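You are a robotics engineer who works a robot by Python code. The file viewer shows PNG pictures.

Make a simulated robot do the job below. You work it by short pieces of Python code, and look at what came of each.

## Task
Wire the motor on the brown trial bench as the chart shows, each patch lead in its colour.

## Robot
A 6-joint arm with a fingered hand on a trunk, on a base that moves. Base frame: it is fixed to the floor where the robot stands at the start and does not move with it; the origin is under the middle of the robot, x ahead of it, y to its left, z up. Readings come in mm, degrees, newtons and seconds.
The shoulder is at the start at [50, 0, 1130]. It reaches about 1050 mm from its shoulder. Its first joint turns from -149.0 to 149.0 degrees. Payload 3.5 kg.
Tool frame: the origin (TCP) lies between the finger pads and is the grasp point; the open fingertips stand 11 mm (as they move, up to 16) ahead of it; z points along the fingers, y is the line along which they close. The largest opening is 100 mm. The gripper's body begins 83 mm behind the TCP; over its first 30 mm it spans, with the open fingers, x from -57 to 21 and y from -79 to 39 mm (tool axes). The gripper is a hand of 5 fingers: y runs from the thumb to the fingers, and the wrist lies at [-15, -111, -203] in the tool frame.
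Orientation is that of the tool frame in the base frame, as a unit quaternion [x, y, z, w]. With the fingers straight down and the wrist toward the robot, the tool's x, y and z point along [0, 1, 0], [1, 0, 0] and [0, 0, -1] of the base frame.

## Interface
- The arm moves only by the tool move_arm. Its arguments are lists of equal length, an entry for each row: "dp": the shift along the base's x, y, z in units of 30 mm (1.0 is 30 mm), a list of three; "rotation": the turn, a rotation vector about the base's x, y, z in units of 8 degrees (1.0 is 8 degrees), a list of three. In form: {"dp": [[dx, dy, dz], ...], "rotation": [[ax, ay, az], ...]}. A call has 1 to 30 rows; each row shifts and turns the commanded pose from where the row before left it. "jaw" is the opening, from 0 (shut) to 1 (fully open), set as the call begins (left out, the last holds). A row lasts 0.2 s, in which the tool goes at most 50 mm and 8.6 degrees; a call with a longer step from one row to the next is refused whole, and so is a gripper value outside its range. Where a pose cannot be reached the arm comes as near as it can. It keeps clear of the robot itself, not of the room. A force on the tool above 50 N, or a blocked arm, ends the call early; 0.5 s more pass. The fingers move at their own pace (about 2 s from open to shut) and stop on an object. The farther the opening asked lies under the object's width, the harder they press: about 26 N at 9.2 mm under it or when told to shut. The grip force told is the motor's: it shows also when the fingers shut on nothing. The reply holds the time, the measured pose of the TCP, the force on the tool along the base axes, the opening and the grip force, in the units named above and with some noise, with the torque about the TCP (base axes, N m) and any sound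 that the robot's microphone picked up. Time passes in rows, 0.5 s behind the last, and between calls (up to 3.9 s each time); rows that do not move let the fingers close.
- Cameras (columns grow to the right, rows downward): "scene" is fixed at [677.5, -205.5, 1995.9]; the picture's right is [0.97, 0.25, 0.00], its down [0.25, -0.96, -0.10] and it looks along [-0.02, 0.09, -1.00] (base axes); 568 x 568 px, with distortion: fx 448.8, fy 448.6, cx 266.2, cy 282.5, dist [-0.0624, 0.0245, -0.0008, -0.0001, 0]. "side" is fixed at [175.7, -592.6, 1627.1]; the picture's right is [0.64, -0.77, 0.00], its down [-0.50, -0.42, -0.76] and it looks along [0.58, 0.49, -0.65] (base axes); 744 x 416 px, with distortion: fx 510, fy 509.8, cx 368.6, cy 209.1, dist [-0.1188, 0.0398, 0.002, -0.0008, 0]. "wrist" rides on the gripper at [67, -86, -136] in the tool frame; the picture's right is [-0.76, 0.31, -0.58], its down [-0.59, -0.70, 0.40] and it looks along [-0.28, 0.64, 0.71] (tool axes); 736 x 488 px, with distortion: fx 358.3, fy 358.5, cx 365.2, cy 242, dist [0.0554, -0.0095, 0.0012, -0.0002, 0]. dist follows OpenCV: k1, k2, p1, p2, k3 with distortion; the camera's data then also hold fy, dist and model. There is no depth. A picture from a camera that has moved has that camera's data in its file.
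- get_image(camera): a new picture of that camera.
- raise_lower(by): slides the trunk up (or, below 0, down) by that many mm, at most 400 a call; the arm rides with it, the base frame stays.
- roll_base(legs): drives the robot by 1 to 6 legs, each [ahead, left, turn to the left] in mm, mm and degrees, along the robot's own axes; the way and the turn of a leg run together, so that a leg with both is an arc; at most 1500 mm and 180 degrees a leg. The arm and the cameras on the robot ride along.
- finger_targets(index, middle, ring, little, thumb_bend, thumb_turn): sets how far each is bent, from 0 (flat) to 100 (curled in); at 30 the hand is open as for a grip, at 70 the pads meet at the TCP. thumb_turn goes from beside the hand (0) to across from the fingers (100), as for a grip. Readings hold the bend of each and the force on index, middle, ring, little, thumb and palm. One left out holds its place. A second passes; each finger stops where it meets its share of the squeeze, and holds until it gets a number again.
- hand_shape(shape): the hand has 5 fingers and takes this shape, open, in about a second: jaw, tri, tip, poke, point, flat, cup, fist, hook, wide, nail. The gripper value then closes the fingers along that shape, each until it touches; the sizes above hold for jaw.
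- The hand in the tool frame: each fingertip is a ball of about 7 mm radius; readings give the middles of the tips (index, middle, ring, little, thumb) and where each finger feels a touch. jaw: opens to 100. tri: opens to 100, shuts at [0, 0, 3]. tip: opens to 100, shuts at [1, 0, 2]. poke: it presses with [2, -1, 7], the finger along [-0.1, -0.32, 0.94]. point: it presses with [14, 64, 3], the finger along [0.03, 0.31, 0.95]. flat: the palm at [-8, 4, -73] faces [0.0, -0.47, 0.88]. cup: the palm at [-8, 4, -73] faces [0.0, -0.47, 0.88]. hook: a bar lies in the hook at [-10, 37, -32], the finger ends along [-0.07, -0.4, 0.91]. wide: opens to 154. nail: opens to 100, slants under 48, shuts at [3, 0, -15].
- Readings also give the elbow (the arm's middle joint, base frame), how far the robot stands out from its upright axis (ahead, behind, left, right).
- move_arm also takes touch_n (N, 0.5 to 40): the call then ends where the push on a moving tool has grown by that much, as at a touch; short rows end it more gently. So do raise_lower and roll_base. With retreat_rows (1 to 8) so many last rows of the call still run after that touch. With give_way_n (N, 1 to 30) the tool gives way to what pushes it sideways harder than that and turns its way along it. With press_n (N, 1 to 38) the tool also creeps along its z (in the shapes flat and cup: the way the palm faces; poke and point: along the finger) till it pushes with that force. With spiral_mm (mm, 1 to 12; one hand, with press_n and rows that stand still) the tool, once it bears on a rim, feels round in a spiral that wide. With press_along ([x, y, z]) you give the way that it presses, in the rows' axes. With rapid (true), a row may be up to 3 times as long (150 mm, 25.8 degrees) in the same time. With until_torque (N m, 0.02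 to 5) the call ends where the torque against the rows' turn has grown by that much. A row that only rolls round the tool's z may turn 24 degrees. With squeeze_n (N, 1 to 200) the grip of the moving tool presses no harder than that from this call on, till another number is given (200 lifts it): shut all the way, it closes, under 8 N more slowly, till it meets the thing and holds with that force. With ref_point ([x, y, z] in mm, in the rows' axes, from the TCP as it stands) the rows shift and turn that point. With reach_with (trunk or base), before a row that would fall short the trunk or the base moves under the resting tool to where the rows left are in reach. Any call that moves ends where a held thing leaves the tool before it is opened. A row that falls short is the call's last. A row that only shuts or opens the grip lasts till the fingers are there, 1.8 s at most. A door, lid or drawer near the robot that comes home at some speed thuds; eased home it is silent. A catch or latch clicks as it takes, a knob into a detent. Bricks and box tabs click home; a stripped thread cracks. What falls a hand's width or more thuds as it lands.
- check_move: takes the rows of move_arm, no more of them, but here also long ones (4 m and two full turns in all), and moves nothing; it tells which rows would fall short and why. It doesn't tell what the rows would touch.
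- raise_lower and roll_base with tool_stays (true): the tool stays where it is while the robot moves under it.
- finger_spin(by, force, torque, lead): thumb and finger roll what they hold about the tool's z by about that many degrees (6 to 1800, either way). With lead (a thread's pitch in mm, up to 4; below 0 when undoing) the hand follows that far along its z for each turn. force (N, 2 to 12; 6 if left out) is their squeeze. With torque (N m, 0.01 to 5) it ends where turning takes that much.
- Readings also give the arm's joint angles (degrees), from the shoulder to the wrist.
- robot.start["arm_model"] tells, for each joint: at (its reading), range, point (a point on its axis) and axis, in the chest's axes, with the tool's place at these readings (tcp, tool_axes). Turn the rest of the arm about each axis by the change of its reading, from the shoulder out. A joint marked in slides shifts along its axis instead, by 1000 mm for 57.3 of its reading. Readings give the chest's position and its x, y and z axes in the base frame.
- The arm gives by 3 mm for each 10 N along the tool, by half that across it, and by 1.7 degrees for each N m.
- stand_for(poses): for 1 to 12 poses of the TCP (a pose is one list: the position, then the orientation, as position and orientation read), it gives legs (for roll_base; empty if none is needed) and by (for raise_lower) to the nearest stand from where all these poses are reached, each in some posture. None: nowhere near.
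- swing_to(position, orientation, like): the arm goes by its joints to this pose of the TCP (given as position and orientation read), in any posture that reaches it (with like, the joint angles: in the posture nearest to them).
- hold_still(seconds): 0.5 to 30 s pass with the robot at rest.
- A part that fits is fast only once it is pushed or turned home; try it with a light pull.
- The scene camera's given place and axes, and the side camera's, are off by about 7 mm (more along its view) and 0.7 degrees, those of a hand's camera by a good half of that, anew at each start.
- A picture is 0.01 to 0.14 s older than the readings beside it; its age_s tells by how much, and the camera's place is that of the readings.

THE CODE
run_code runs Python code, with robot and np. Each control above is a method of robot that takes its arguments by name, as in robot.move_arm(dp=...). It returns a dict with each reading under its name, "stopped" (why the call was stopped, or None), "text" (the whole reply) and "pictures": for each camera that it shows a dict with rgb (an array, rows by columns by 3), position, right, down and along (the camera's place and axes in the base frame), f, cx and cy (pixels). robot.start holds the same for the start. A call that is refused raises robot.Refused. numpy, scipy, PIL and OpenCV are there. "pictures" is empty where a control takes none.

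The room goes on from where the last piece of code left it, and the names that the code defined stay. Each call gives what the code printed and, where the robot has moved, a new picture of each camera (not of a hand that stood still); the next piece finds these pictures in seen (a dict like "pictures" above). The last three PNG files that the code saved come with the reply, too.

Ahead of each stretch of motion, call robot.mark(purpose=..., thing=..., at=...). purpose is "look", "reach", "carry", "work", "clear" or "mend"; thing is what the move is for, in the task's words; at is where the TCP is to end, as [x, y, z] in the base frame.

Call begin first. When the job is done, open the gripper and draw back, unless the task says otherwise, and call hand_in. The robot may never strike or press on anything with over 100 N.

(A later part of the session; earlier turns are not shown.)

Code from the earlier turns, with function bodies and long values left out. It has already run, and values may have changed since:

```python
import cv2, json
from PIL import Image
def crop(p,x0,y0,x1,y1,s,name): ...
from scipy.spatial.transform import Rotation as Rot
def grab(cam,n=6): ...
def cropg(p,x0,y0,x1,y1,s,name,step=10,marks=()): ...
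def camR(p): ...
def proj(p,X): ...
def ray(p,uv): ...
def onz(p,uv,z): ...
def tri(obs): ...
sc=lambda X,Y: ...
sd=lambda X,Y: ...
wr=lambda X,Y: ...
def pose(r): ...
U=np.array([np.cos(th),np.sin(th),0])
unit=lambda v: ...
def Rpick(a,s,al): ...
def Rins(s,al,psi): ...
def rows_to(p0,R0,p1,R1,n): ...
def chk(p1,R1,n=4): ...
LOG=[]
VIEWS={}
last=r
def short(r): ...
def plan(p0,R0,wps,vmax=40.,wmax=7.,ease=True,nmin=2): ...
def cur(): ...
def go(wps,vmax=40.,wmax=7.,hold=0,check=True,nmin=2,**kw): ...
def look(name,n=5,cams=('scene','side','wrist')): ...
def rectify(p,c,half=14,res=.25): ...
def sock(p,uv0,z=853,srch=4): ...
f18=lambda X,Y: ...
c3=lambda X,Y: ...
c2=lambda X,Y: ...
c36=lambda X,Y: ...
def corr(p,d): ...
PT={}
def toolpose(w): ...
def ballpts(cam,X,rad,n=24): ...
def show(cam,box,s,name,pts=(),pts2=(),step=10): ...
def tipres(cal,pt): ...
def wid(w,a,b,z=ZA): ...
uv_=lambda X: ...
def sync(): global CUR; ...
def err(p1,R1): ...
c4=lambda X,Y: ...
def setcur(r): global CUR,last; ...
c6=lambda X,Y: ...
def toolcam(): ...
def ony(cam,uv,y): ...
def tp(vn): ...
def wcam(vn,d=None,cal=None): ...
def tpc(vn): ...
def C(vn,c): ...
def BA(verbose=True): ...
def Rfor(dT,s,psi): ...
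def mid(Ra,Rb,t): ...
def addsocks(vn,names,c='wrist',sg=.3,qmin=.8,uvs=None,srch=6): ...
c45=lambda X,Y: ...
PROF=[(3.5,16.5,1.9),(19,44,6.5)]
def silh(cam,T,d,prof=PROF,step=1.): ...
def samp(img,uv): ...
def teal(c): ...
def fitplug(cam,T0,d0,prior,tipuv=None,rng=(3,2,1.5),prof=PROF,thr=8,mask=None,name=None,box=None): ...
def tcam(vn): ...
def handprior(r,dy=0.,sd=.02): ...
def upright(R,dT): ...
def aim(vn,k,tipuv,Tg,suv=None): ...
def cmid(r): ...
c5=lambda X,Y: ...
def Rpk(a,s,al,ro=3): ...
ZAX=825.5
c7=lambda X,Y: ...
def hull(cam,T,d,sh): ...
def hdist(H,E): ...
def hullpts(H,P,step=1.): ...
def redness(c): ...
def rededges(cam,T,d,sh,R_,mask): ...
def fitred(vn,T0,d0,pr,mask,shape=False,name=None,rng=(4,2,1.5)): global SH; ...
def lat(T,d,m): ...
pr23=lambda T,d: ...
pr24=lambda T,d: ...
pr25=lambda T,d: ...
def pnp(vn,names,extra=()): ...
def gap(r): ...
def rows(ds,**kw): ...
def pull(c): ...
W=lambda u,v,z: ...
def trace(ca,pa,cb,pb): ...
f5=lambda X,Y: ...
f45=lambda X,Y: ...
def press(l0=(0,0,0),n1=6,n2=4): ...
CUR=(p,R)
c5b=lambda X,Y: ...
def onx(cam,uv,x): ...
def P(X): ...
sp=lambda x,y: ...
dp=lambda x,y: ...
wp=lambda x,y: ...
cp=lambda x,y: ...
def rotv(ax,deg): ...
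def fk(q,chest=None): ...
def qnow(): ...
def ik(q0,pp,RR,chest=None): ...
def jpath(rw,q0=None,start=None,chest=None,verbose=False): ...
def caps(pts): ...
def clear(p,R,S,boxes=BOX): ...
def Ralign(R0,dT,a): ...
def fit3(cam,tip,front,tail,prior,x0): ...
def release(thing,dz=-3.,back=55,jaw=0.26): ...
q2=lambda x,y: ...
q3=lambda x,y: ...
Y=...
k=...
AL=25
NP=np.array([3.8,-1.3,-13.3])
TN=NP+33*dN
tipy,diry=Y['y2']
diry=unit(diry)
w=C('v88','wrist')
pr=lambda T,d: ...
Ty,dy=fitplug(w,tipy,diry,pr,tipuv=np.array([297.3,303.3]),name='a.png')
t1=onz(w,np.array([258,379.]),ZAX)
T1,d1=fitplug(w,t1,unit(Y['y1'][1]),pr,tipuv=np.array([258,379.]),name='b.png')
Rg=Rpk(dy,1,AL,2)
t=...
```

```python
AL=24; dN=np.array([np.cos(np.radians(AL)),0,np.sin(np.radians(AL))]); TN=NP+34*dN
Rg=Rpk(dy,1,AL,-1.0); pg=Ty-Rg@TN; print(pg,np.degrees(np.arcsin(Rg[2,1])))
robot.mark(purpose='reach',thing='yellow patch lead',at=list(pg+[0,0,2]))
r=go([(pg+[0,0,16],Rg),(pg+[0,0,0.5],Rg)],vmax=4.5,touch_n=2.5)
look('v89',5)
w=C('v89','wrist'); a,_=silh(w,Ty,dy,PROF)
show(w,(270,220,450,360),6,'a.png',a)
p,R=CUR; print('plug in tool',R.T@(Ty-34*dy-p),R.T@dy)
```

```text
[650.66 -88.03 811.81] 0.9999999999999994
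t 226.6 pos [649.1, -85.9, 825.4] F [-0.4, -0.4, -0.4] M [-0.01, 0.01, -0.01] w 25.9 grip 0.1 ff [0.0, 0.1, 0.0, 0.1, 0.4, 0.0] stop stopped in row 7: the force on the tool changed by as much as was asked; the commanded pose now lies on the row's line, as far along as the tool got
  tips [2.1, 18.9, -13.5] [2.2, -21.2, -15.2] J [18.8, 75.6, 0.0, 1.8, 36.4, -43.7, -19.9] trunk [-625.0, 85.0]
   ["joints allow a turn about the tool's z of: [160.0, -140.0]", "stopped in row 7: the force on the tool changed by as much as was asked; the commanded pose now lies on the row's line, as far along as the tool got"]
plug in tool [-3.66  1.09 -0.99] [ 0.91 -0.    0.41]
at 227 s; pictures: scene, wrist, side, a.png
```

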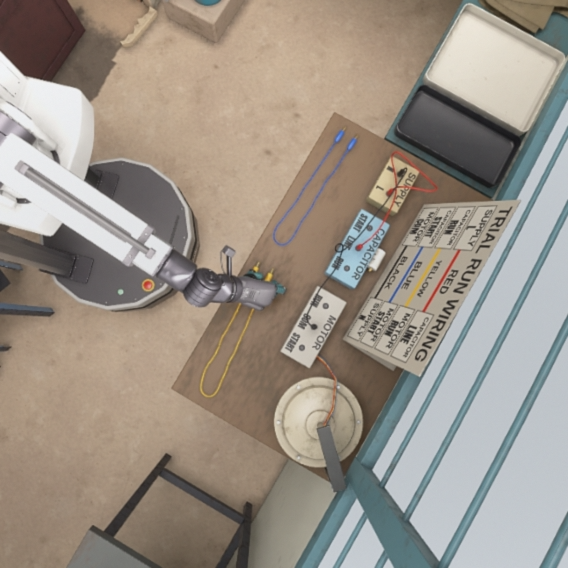

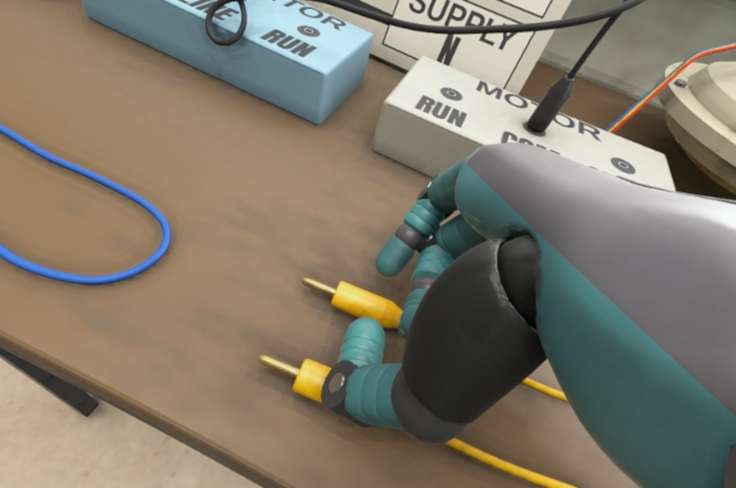

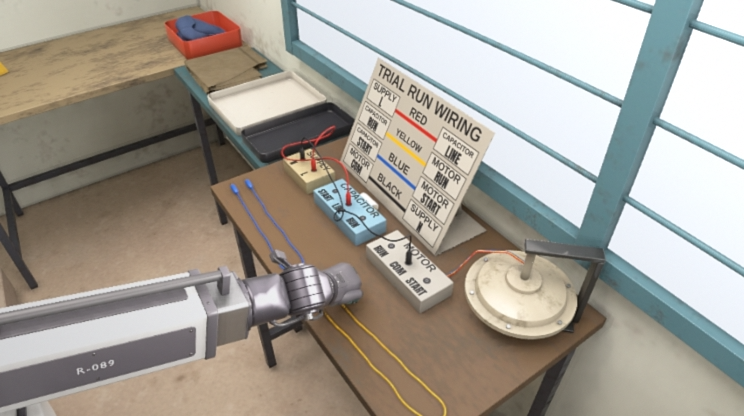

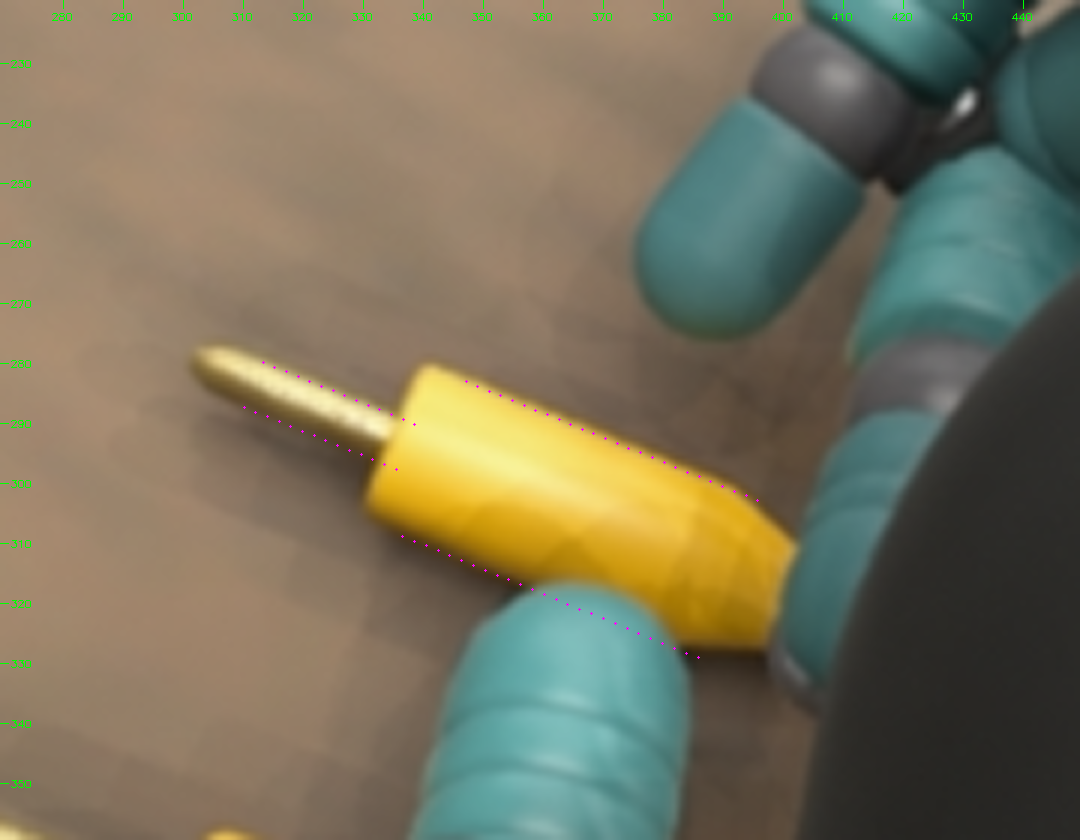

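```python
k=[k for k in last if 'touch' in k][0]; print(k,last[k])
p,R=CUR
t=last[k][4]
if t is not None: print(P(p+R@np.array(t)))
for i in (67,69,70): print(i,LOG[i][k])
print('y1 tip',P(T1),'body',P(T1-31*d1))
t1=onz(w,np.array([260.3,357.]),ZAX); print(P(t1))
show(w,(240,280,480,470),5,'a.png')
Image.fromarray(cv2.resize(VIEWS['v89']['scene']['rgb'][240:330,210:310],None,fx=10,fy=10,interpolation=cv2.INTER_CUBIC)).save('b.png')
```

```text
Traceback (most recent call last):
  File "code142", line 1, in <module>
    k=[k for k in last if 'touch' in k][0]; print(k,last[k])
      ~~~~~~~~~~~~~~~~~~~~~~~~~~~~~~~~~^^^
IndexError: list index out of range
at 227 s; pictures: none, as the robot has not moved
```

```python
print(last['text'])
k=[k for k in LOG[70] if 'touch' in k][0]
for i in (67,69,70): print(i,LOG[i].get(k))
print('y1 tip',P(T1),'body',P(T1-31*d1))
t1=onz(w,np.array([260.3,357.]),ZAX); print(P(t1))
show(w,(240,280,480,470),5,'a.png')
Image.fromarray(cv2.resize(VIEWS['v89']['scene']['rgb'][240:330,210:310],None,fx=10,fy=10,interpolation=cv2.INTER_CUBIC)).save('b.png')
Image.fromarray(np.concatenate([VIEWS[v]['wrist']['rgb'][200:460,240:500] for v in ('v54','v56','v57','v58')],1)).resize((2080,520),Image.BICUBIC).save('c.png')
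```

```text
clock: 226.6
position: [649.1, -85.9, 825.4]
orientation: [0.751, 0.627, 0.166, -0.125]
ft_force: [-0.4, -0.4, -0.4]
moment: [-0.01, 0.01, -0.01]
gripper_width: 25.9
finger_force: 0.1
shape: nail
bend: [71.0, 91.0, 93.0, 96.0, 47.0, 100.0]
finger forces: [0.0, 0.1, 0.0, 0.1, 0.4, 0.0]
fingertips: [[2.1, 18.9, -13.5], [-9.4, -11.6, -32.1], [-25.0, -16.1, -41.6], [-33.4, -16.1, -48.7], [2.2, -21.2, -15.2]]
joint angles: [18.8, 75.6, 0.0, 1.8, 36.4, -43.7, -19.9]
elbow: [426.9, -130.3, 1029.0]
joints allow a turn about the tool's z of: [160.0, -140.0]
trunk travel left (down, up): [-625.0, 85.0]
robot x, y, heading: [2.5, -0.3, 0.1]
stands out: [708.0, 310.0, 310.0, 310.0]
chest position: [-0.9, 0.8, 1129.7]
chest axes: [[1.0, 0.0, 0.0008], [0.0, 1.0, -0.0003], [-0.0008, 0.0003, 1.0]]
stopped in row 7: the force on the tool changed by as much as was asked; the commanded pose now lies on the row's line, as far along as the tool got
67 [[-0.4, 53.7, -35.0], None, None, None, None]
69 [None, None, None, None, [-0.9, -25.8, -6.9]]
70 [[4.1, 5.1, -13.7], None, None, None, [5.1, -7.8, -12.3]]
y1 tip [606.9 116.5 825.5] body [609.5  85.6 825.5]
[606.2 117.6 825.5]
at 227 s; pictures: a.png, b.png
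```

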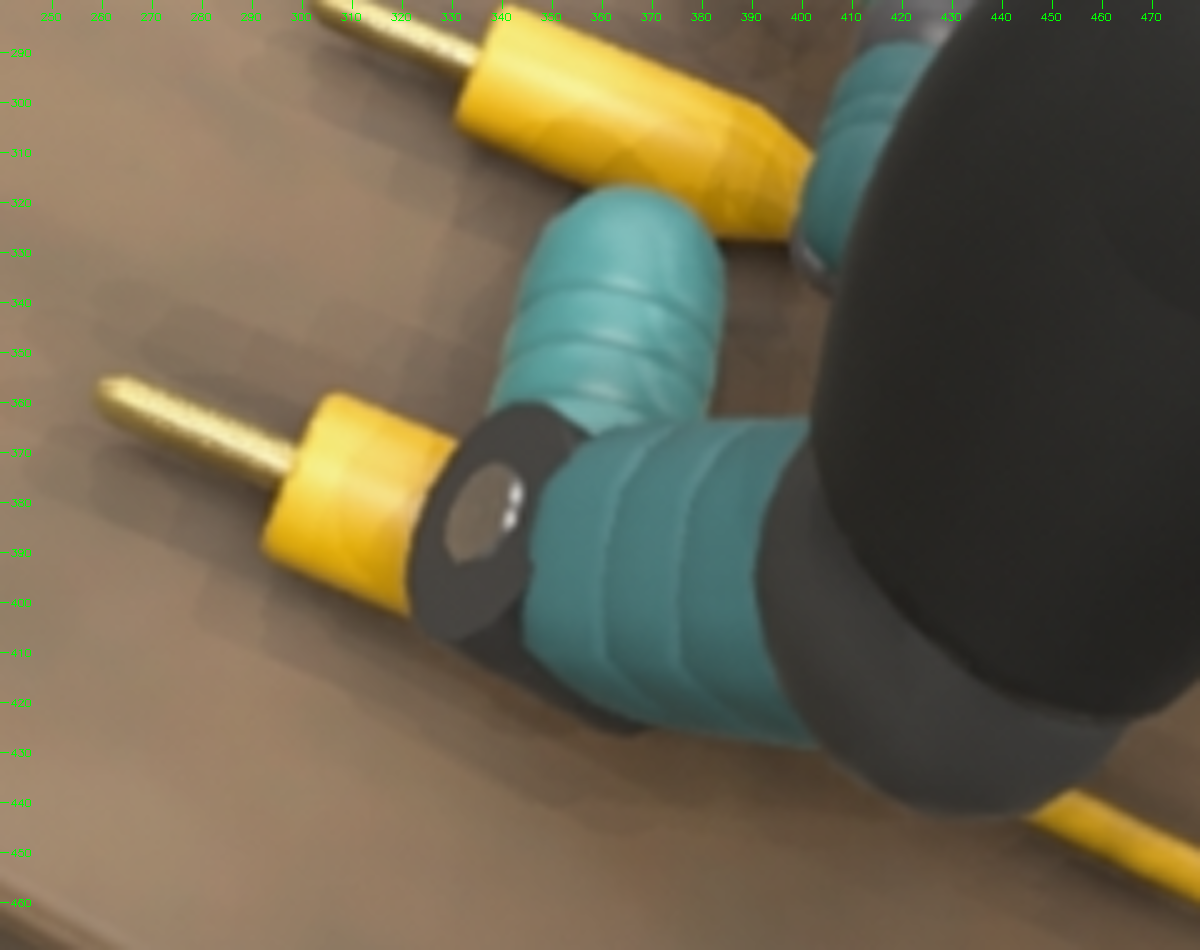

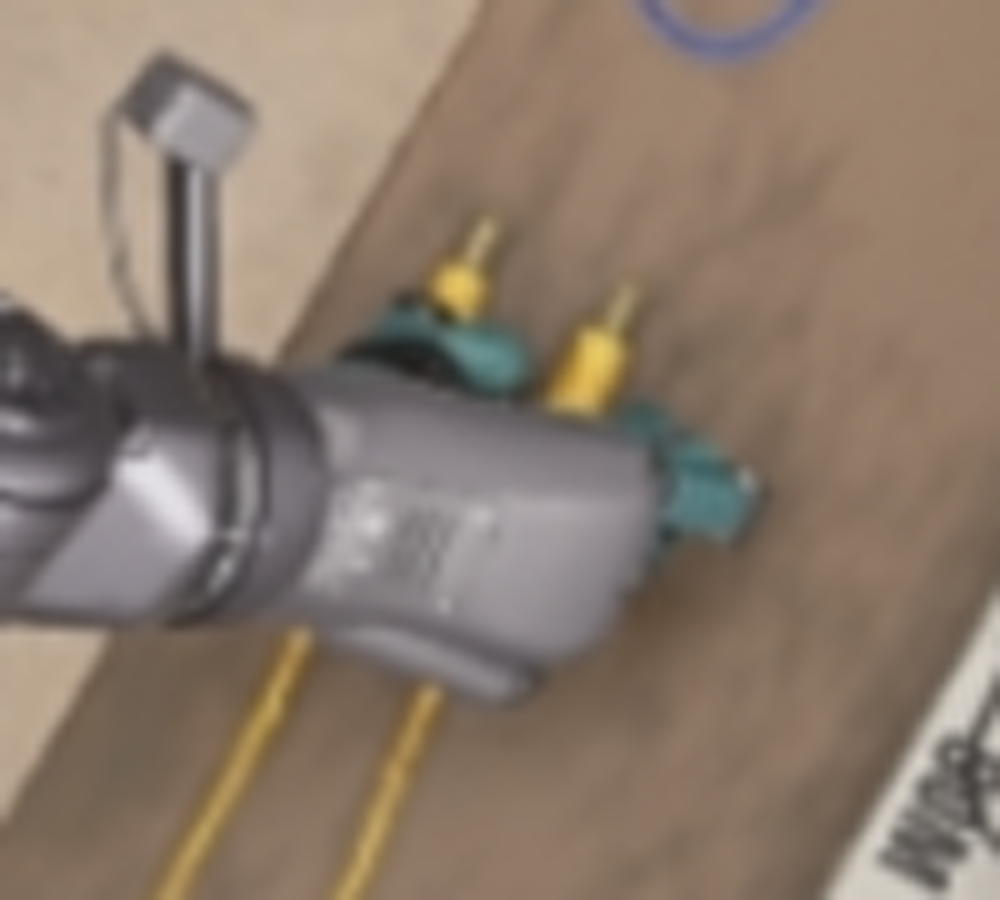

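```python
tc=tcam('v89')
def onxp(cam,uv,x):
    d=ray(cam,np.array(uv,float)); return cam['position']+d*(x-cam['position'][0])/d[0]
for nm,uv,x in [('itip',(388.5,263),2),('DIP',(408,233),2),('PIPcap',(429.5,183),8),('ttip',(365.5,335),2.2),('IPcap',(337,382),12.5)]:
    X=onxp(tc,uv,x); print(nm,X,'scale mm/px',((X-tc['position'])@tc['along'])/358)
show(tc,(360,160,480,290),8,'a.png',[proj(tc,np.array(last['fingertips'][0]))])
show(tcam('v58'),(300,180,480,430),4,'b.png',[proj(tc,np.array(LOG[71]['fingertips'][j])) for j in (0,1,4)])
```

```text
itip [  2.    19.47 -13.13] scale mm/px 0.47929145271679396
DIP [  2.    35.04 -21.85] scale mm/px 0.48972395865548685
PIPcap [  8.    56.42 -36.9 ] scale mm/px 0.4930920761228184
ttip [  2.2  -20.53 -15.39] scale mm/px 0.403209613365561
IPcap [ 12.5  -46.54 -26.65] scale mm/px 0.3260676600930513
at 227 s; pictures: a.png, b.png
```

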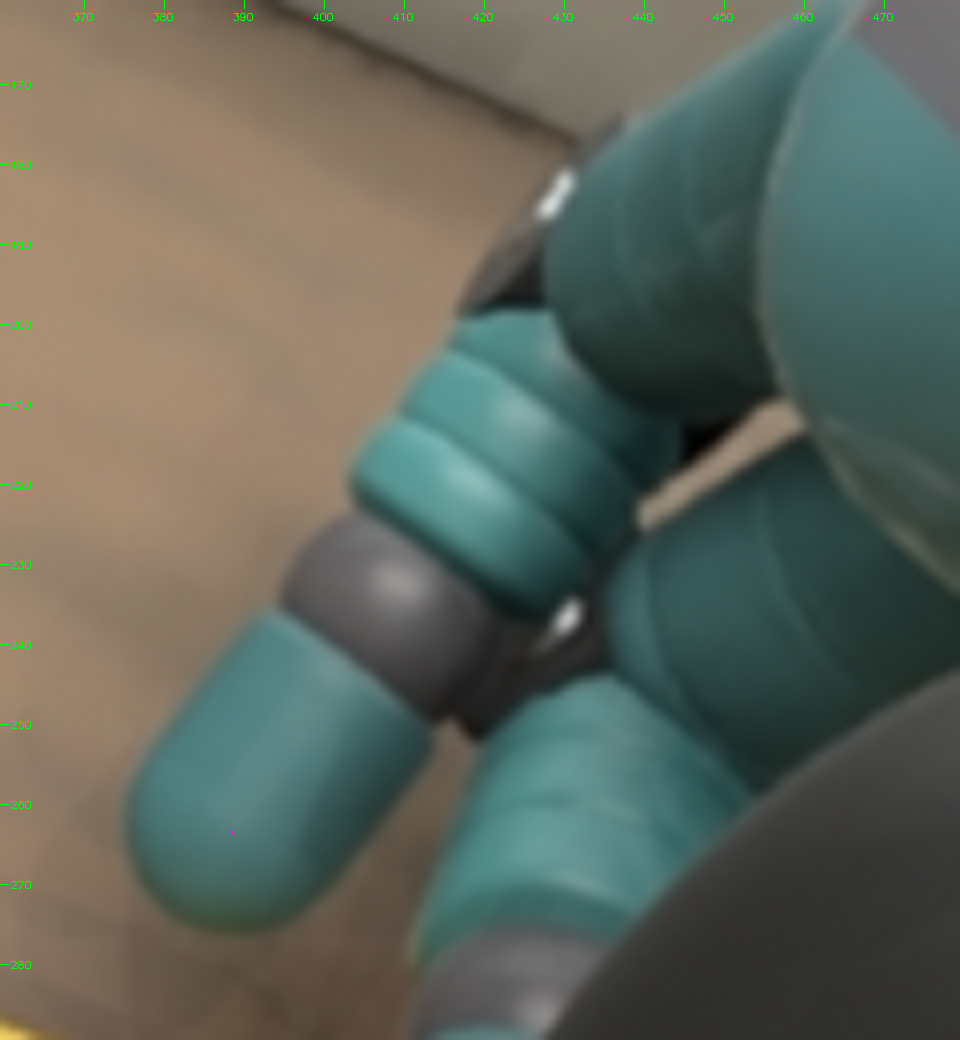

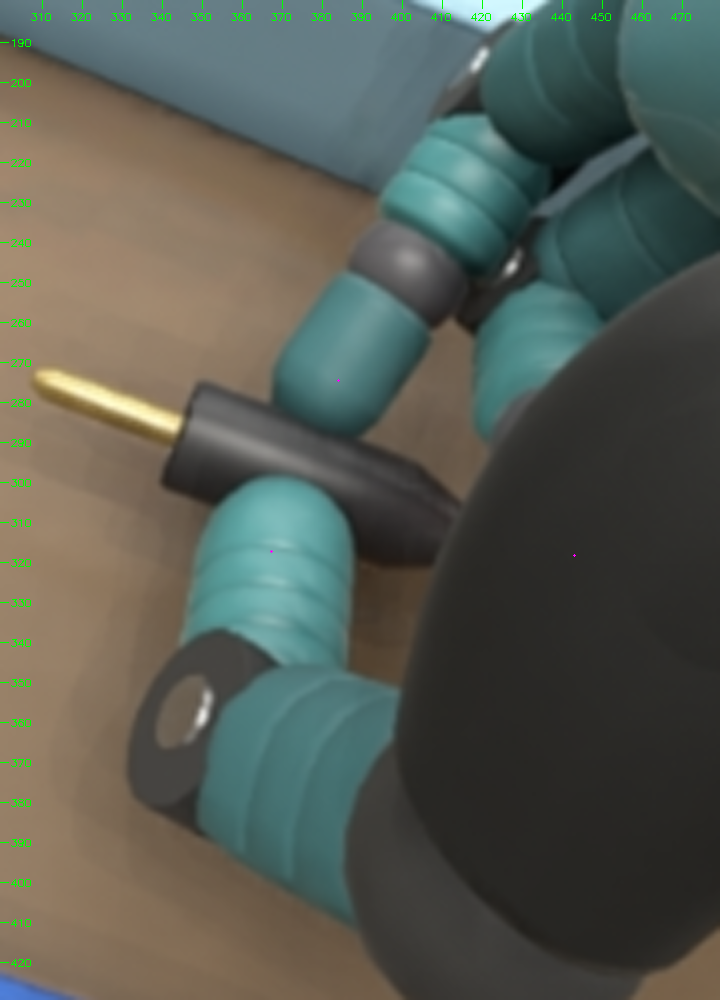

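```python
T1,d1=fitplug(w,t1,d1,pr,tipuv=np.array([258.5,358.]),name='b.png')
Rg=Rpk(d1,1,AL,-3.0); TNo=TN+[0,1.5,0]; pg=T1-Rg@TNo; print(pg,P(pg))
p0,R0=CUR
rw=plan(p0,R0,[(p0+[0,0,10],R0),(pg+[0,0,24],Rg),(pg+[0,0,2],Rg)],15)
print(robot.check_move(**rw)['text'])
ch=np.array(last['chest position'])
for dch in ([0,0,0],[0,0,85],[-40,10,0],[-60,0,0]):
    print('--- chest shift',dch); c2=ch+dch
    q=ik(qnow(),p0,R0,c2); Q=jpath(rw,q,(p0,R0),c2)
    for k,psi in (('MR',35),('MR',45),('CR',90),('CR',40)):
        Ri=Rfor(dN,1,psi); pi_=PT[k]+[0,0,14]-Ri@TN
        rw2=plan(pg,Rg,[(pg+[0,0,30]+U*10,Rg),(W(730,P(PT[k])[1],960),mid(Rg,Ri,.7)),(pi_+[0,0,50],Ri),(pi_,Ri)])
        print(k,psi,end=' '); jpath(rw2,Q[-1],(pg,Rg),c2)
```

```text
fit tip [615.31 -47.09 825.49] dir [ 0.17  0.98 -0.  ] n 32 dr [-0.13 -0.02]
[610.27 -78.75 811.8 ] [609.3  86.1 811.8]
would fall short: row 4 (row 4: joint 3 at its end (1 is at the shoulder); short by 13.0 mm and 1.0 degrees; the last pose is in reach with the trunk moved by 50.0 mm; with reach_with the robot looks for a place from which the rows are in reach)
fingertips at the last pose, as now bent (base frame): [[629.0, -87.0, 827.0], [595.0, -98.0, 837.0], [587.0, -114.0, 839.0], [585.0, -126.0, 843.0], [589.0, -80.0, 826.0]]
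--- chest shift [0, 0, 0]
rows 6 min|J6| 40.6 max step [0.5 1.4 1.2 1.4 1.1 2.1] slide -0.7 1.7 end [ 20.  72.  -0.  41. -41. -26.]
MR 35 rows 17 min|J6| 30.5 max step [2.2 3.6 1.3 8.8 1.9 4.8] slide -0.4 7.5 end [ -0.  78.   8. -73. -30.   7.]
MR 45 rows 17 min|J6| 18.5 max step [1.9 3.5 1.3 9.5 3.  7. ] slide -0.4 6.5 end [  3.  78.   7. -67. -18.  -3.]
CR 90 rows 20 min|J6| 27.3 max step [ 1.8  2.7  1.3  5.3  1.8 11.7] slide -0.4 7.7 end [   7.   78.    8.   73.  -31. -157.]
CR 40 rows 17 min|J6| 33.9 max step [3.7 3.5 1.3 8.8 2.  4. ] slide -0.4 9.0 end [ -8.  78.   9. -73. -34.   8.]
--- chest shift [0, 0, 85]
rows 6 min|J6| 34.1 max step [0.5 1.3 1.1 2.2 0.8 2.9] slide 0.9 3.3 end [ 20.  63.   1.  50. -34. -37.]
MR 35 rows 17 min|J6| 29.1 max step [2.2 3.4 1.4 9.8 1.4 5.3] slide 0.9 8.8 end [  0.  70.   9. -86. -29.  22.]
MR 45 rows 17 min|J6| 17.0 max step [ 1.9  3.3  1.4 13.5  1.9  9.4] slide 0.9 7.9 end [  3.  70.   8. -91. -17.  22.]
CR 90 rows 20 min|J6| 21.6 max step [ 1.8  2.6  1.3  5.5  2.1 11.9] slide 0.9 9.1 end [   7.   70.    9.   86.  -29. -171.]
CR 40 rows 17 min|J6| 32.0 max step [ 3.7  3.3  1.4 11.1  1.6  6.4] slide 0.9 10.3 end [ -8.  71.  10. -84. -32.  21.]
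--- chest shift [-40, 10, 0]
rows 6 min|J6| 41.4 max step [0.4 1.3 1.2 1.3 1.  1.9] slide 1.5 4.0 end [ 19.  74.   2.  40. -41. -24.]
MR 35 rows 17 min|J6| 29.9 max step [2.  3.3 1.3 8.8 1.9 4.6] slide 1.9 9.8 end [  1.  79.  10. -72. -30.   5.]
MR 45 rows 17 min|J6| 18.1 max step [1.8 3.2 1.3 9.2 3.  6.4] slide 1.9 8.8 end [  4.  78.   9. -64. -18.  -6.]
CR 90 rows 20 min|J6| 28.1 max step [ 1.7  2.5  1.3  5.   1.7 11.4] slide 1.9 10.0 end [   8.   79.   10.   72.  -31. -156.]
CR 40 rows 17 min|J6| 32.8 max step [3.4 3.3 1.3 8.5 2.  3.8] slide 1.9 11.1 end [ -7.  79.  11. -72. -33.   6.]
--- chest shift [-60, 0, 0]
rows 6 min|J6| 40.7 max step [0.3 1.3 1.2 1.2 1.  1.8] slide 2.4 4.9 end [ 17.  74.   3.  38. -41. -22.]
MR 35 rows 17 min|J6| 30.8 max step [1.9 3.2 1.3 8.5 1.9 4.3] slide 2.7 10.9 end [ -0.  79.  11. -71. -31.   5.]
MR 45 rows 17 min|J6| 19.2 max step [1.7 3.1 1.3 8.9 2.9 6. ] slide 2.7 9.9 end [  3.  79.  10. -64. -19.  -6.]
CR 90 rows 20 min|J6| 27.4 max step [ 1.6  2.4  1.3  5.2  1.7 11.6] slide 2.7 11.1 end [   6.   79.   11.   71.  -31. -154.]
CR 40 rows 17 min|J6| 33.5 max step [3.3 3.2 1.3 8.4 1.9 3.6] slide 2.7 12.3 end [ -8.  79.  12. -72. -33.   5.]
at 227 s; pictures: scene, wrist, side, b.png
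```

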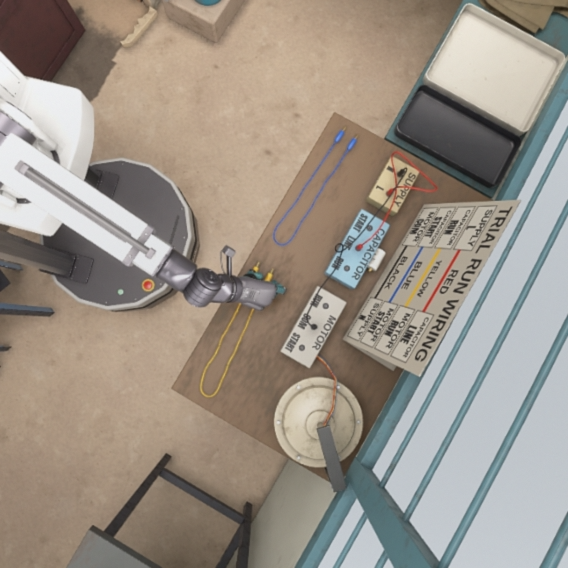

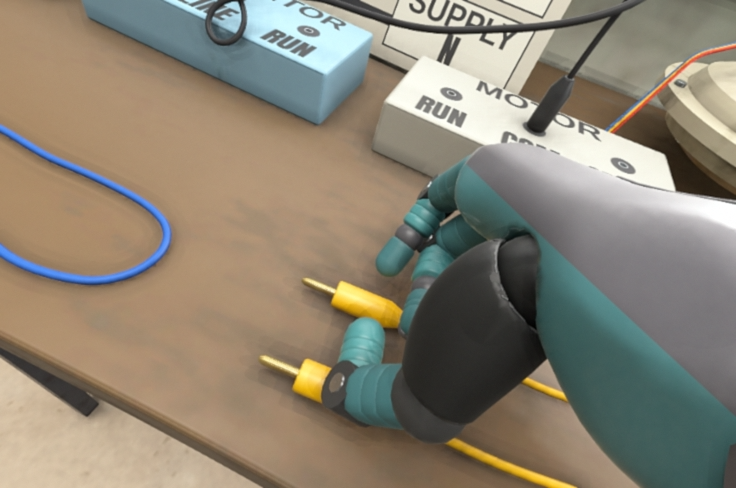

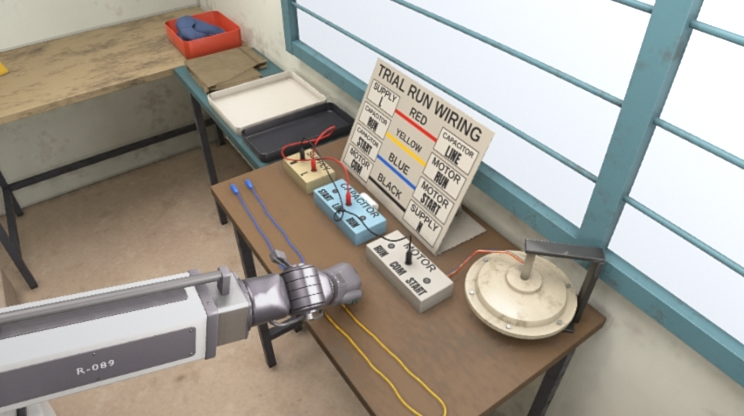

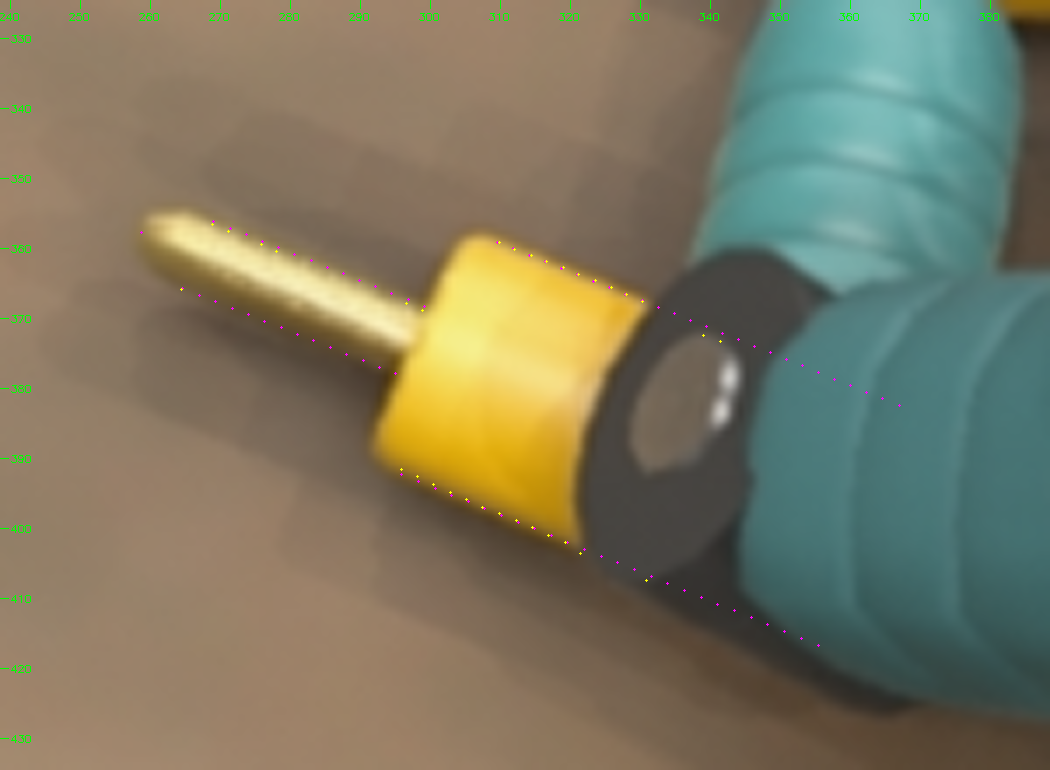

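```python
robot.mark(purpose='mend',thing='yellow patch lead',at=list(pg+[0,0,28]))
r=go([(p0+[0,0,15],Rg)],vmax=8,jaw=0.2)
d=pg-CUR[0]
r=robot.roll_base(legs=[[float(d[0]),float(d[1]),0]]); setcur(r); short(r); print(r['robot x, y, heading'])
look('v90',5)
w=C('v90','wrist'); a,_=silh(w,T1,d1,PROF); a2,_=silh(w,Ty,dy,PROF)
show(w,(270,200,450,380),6,'a.png',np.r_[a,a2])
```

```text
t 227.4 pos [648.1, -86.7, 838.8] F [-0.2, 1.5, 1.1] M [0.02, -0.01, -0.03] w 19.2 grip 0.2 ff [0.1, 0.0, 0.1, 0.0, 0.0, 0.1] stop None
  tips [3.6, 15.9, -14.4] [3.3, -16.7, -16.1] J [19.0, 76.6, 0.0, 1.4, 37.6, -43.3, -21.3] trunk [-625.0, 85.0]
   ["joints allow a turn about the tool's z of: [160.0, -140.0]"]
t 228.6 pos [611.8, -77.5, 840.3] F [0.2, 0.1, -0.2] M [0.0, -0.03, -0.01] w 19.9 grip 0.0 ff [0.0, 0.0, 0.0, 0.0, 0.1, 0.1] stop None
  tips [3.5, 17.0, -13.1] [2.9, -17.5, -14.5] J [19.0, 76.5, 0.0, 1.4, 37.6, -43.2, -21.3] trunk [-625.0, 85.0]
[-35.7, 13.3, -0.1]
at 229 s; pictures: scene, wrist, side, a.png
```

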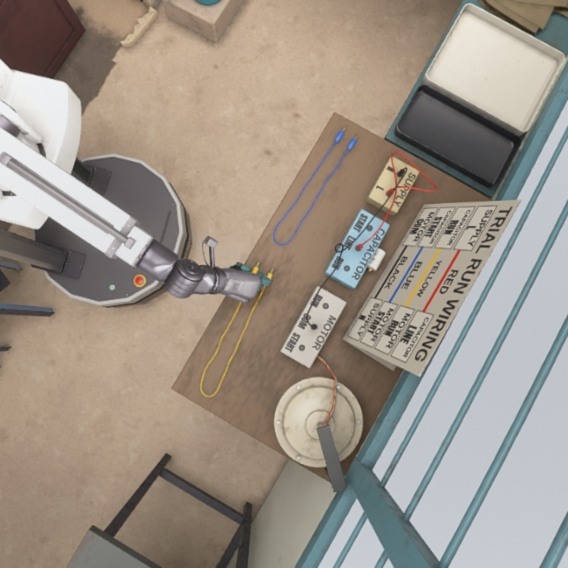

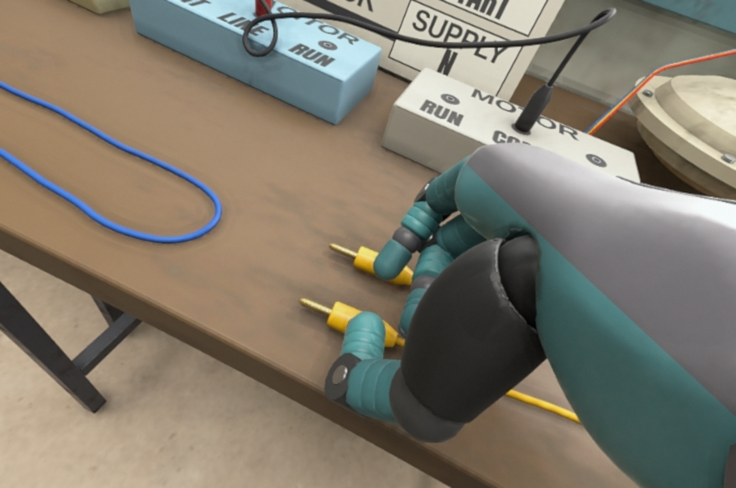

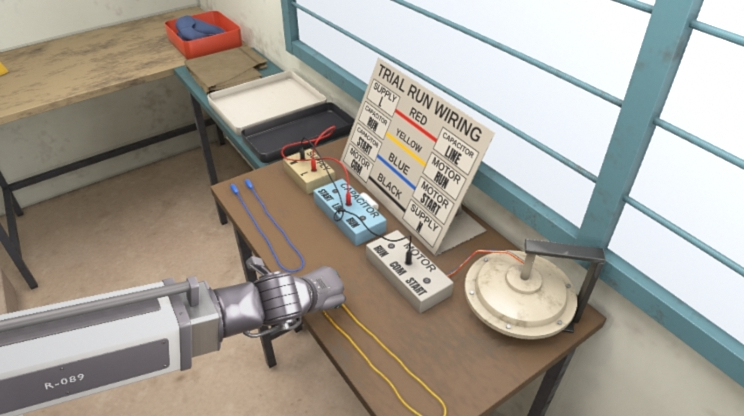

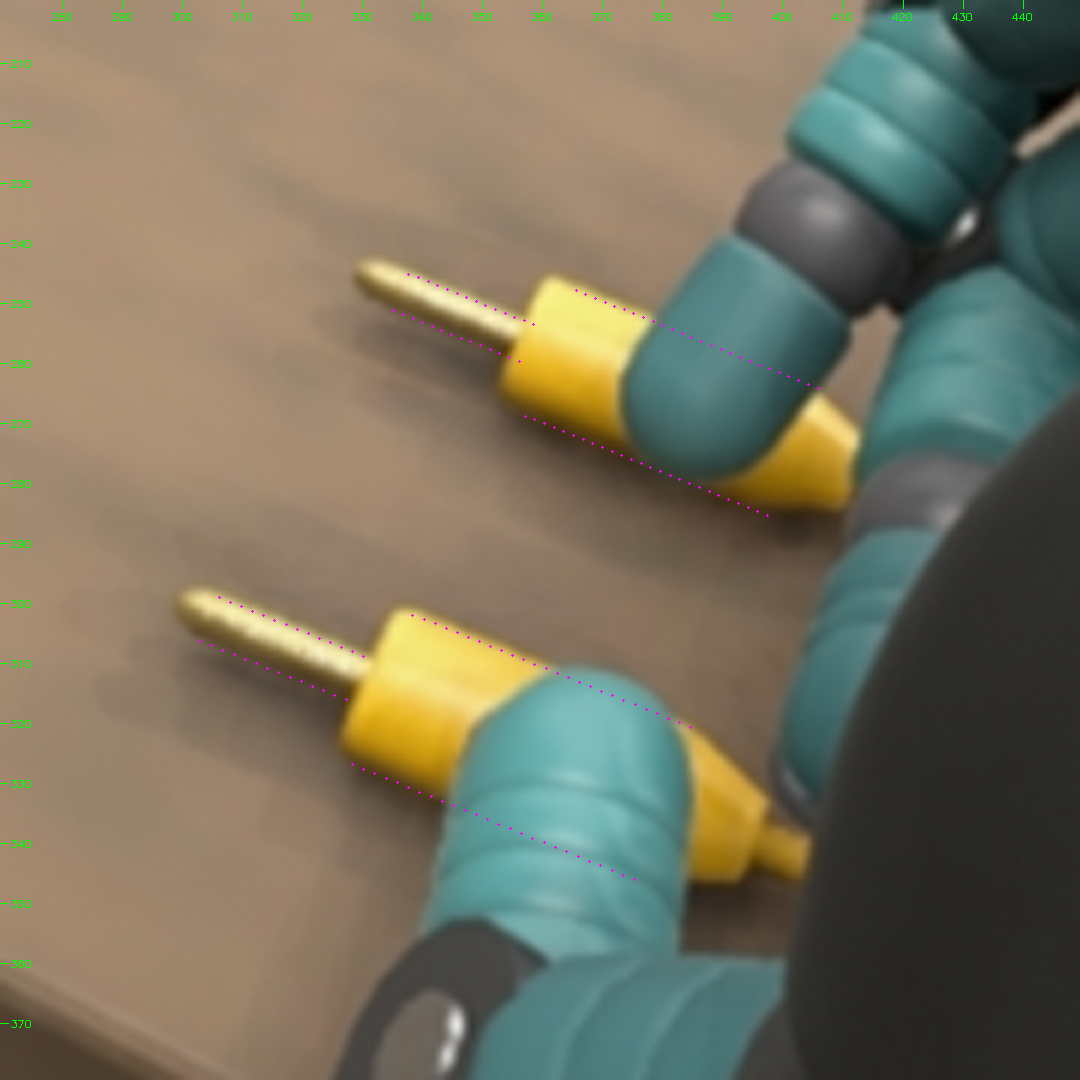

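```python
T1,d1=fitplug(w,T1,d1,pr,tipuv=np.array([299.,299.3]))
p,R=tpc('v90'); pg=T1-Rg@TNo; print(pg, p, CUR[0])
CUR=(p,R)
robot.mark(purpose='reach',thing='yellow patch lead',at=list(pg+[0,0,2]))
r=go([(pg+[0,0,17],Rg),(pg+[0,0,0.3],Rg)],vmax=4.5,touch_n=2.5)
print(r.get(k))
look('v91',5)
w=C('v91','wrist'); a,_=silh(w,T1,d1,PROF)
show(w,(270,190,450,360),6,'a.png',a)
p,R=CUR; print('plug in tool',R.T@(T1-34*d1-p),R.T@d1)
print(last['finger forces'],[v for kk,v in last.items() if 'touch' in kk])
```

```text
fit tip [616.24 -47.52 825.49] dir [ 0.19  0.98 -0.  ] n 31 dr [-0.51 -0.25]
[611.2  -79.19 811.8 ] [611.42 -77.98 840.01] [611.42 -77.98 840.01]
t 230.8 pos [611.8, -78.9, 814.7] F [0.4, 0.0, 0.8] M [0.02, 0.03, -0.03] w 19.9 grip 0.0 ff [0.0, 0.0, 0.0, 0.0, 1.0, 0.0] stop stopped in row 8: the force on the tool changed by as much as was asked; the commanded pose now lies on the row's line, as far along as the tool got
  tips [3.5, 17.0, -13.1] [2.9, -17.5, -14.5] J [19.3, 73.9, 0.0, 1.8, 40.0, -41.6, -24.7] trunk [-625.0, 85.0]
   ['touch: [-, -, -, -, [-1.4, -19.0, -7.4]]', "joints allow a turn about the tool's z of: [170.0, -150.0]", "stopped in row 8: the force on the tool changed by as much as was asked; the commanded pose now lies on the row's line, as far along as the tool got"]
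None
plug in tool [  2.37  -0.55 -11.08] [0.91 0.02 0.41]
[0.0, 0.0, 0.0, 0.0, 1.0, 0.0] [[None, None, None, None, [-1.4, -19.0, -7.4]]]
at 231 s; pictures: scene, wrist, side, a.png
```

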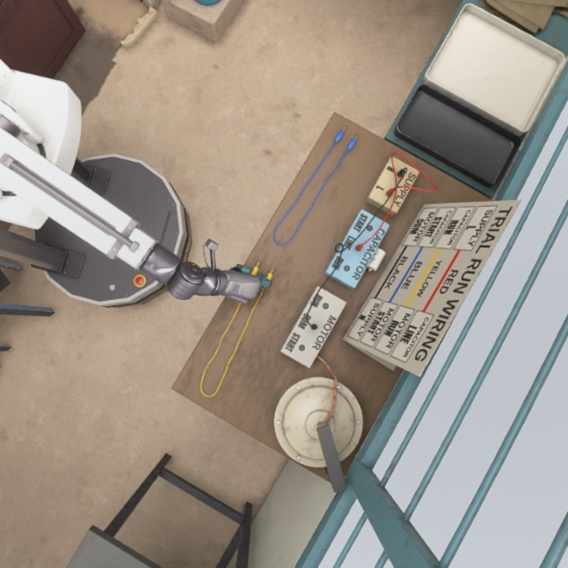

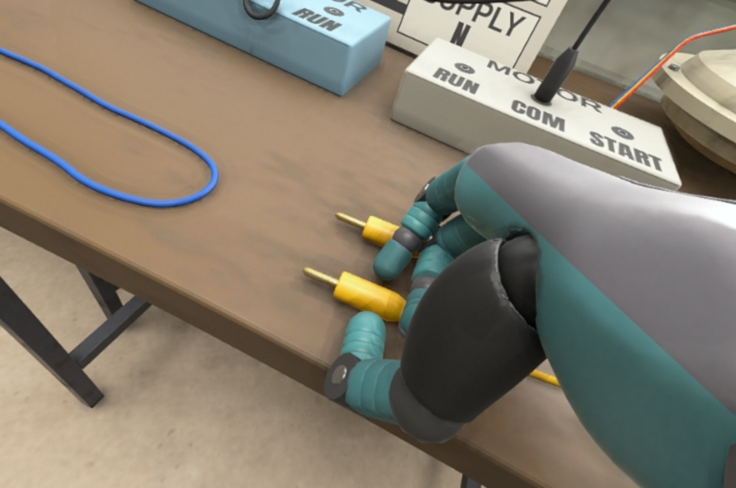

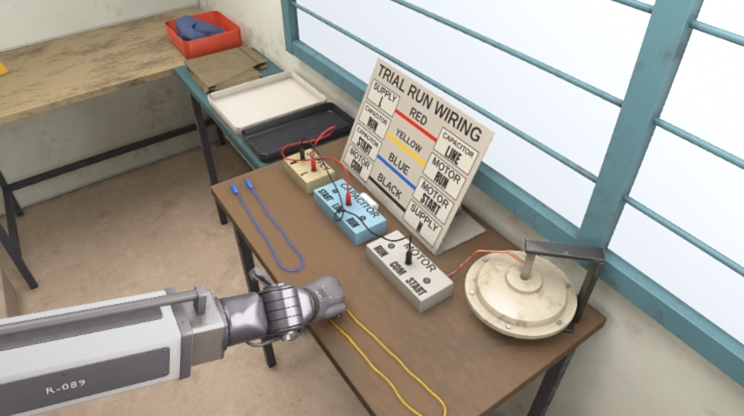

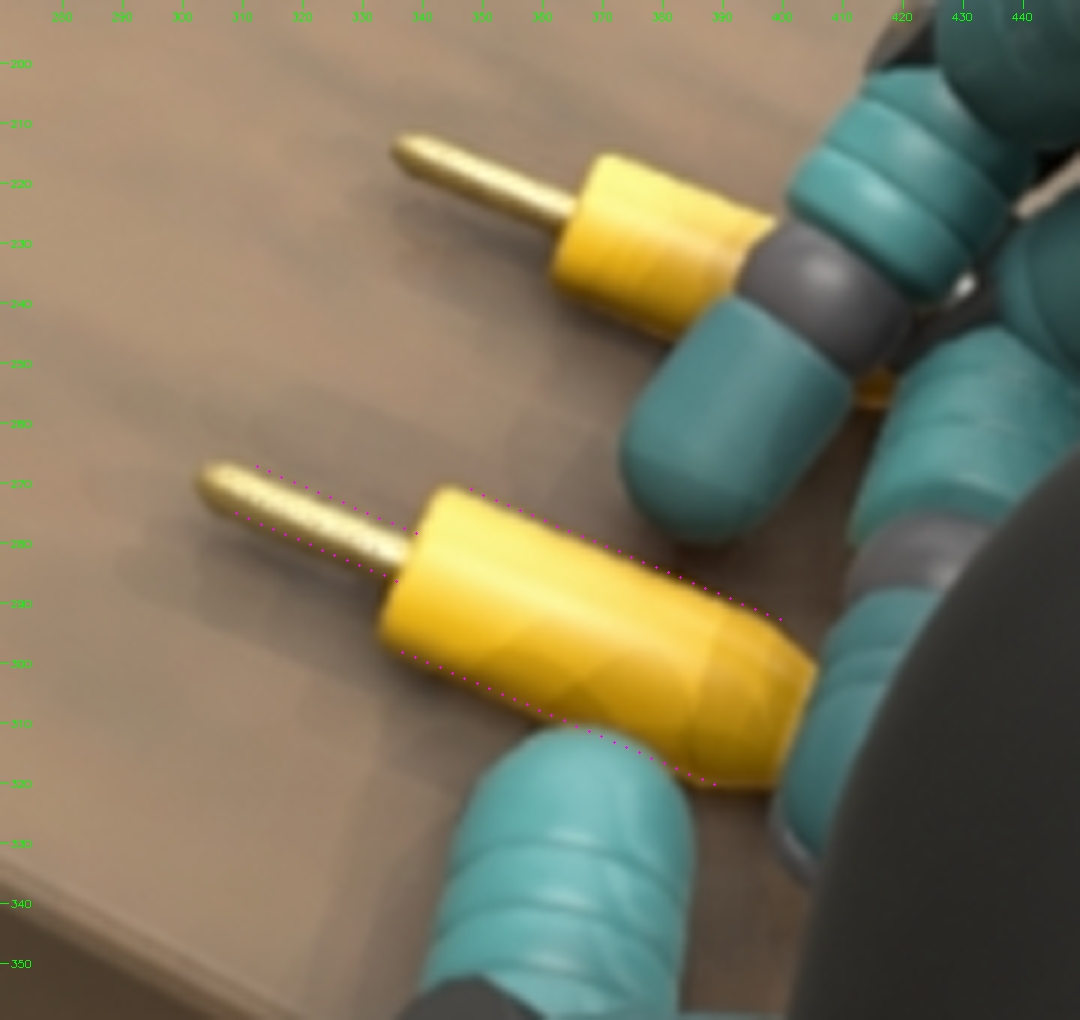

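```python
p,R=CUR
R2=Rpk(d1,1,AL,0.5); rv=Rot.from_matrix(R2@R.T).as_rotvec(degrees=True); print(rv)
ax=unit(d1); rv=ax*(rv@ax)
robot.mark(purpose='reach',thing='yellow patch lead',at=list(p+[0,0,-1]))
r=robot.move_arm(dp=[[0,0,0]]*9,rotation=[list(rv/8/4)]*4+[[0,0,0]]*5,jaw=0,squeeze_n=5,press_n=3,press_along=[0,0,-1]); setcur(r); short(r)
look('v92',5)
w=C('v92','wrist'); a,_=silh(w,T1,d1,PROF)
show(w,(270,190,450,360),6,'a.png',a)
```

```text
[ 0.47  3.54 -0.92]
t 232.9 pos [611.4, -79.2, 814.4] F [-1.1, -1.6, 2.8] M [-0.04, -0.03, -0.02] w 6.0 grip 4.7 ff [5.5, 0.1, 0.1, 0.0, 6.2, 0.0] stop None
  tips [4.5, 9.5, -14.8] [2.6, -12.1, -15.6] J [19.1, 74.9, 0.0, 2.3, 36.1, -45.0, -20.1] trunk [-625.0, 85.0]
   ['mean force: [-0.88, -0.76, 2.72]', 'touch: [[3.8, 6.5, -14.6], -, -, -, [2.8, -5.7, -11.9]]', "joints allow a turn about the tool's z of: [150.0, -130.0]"]
at 233 s; pictures: scene, wrist, side, a.png
```

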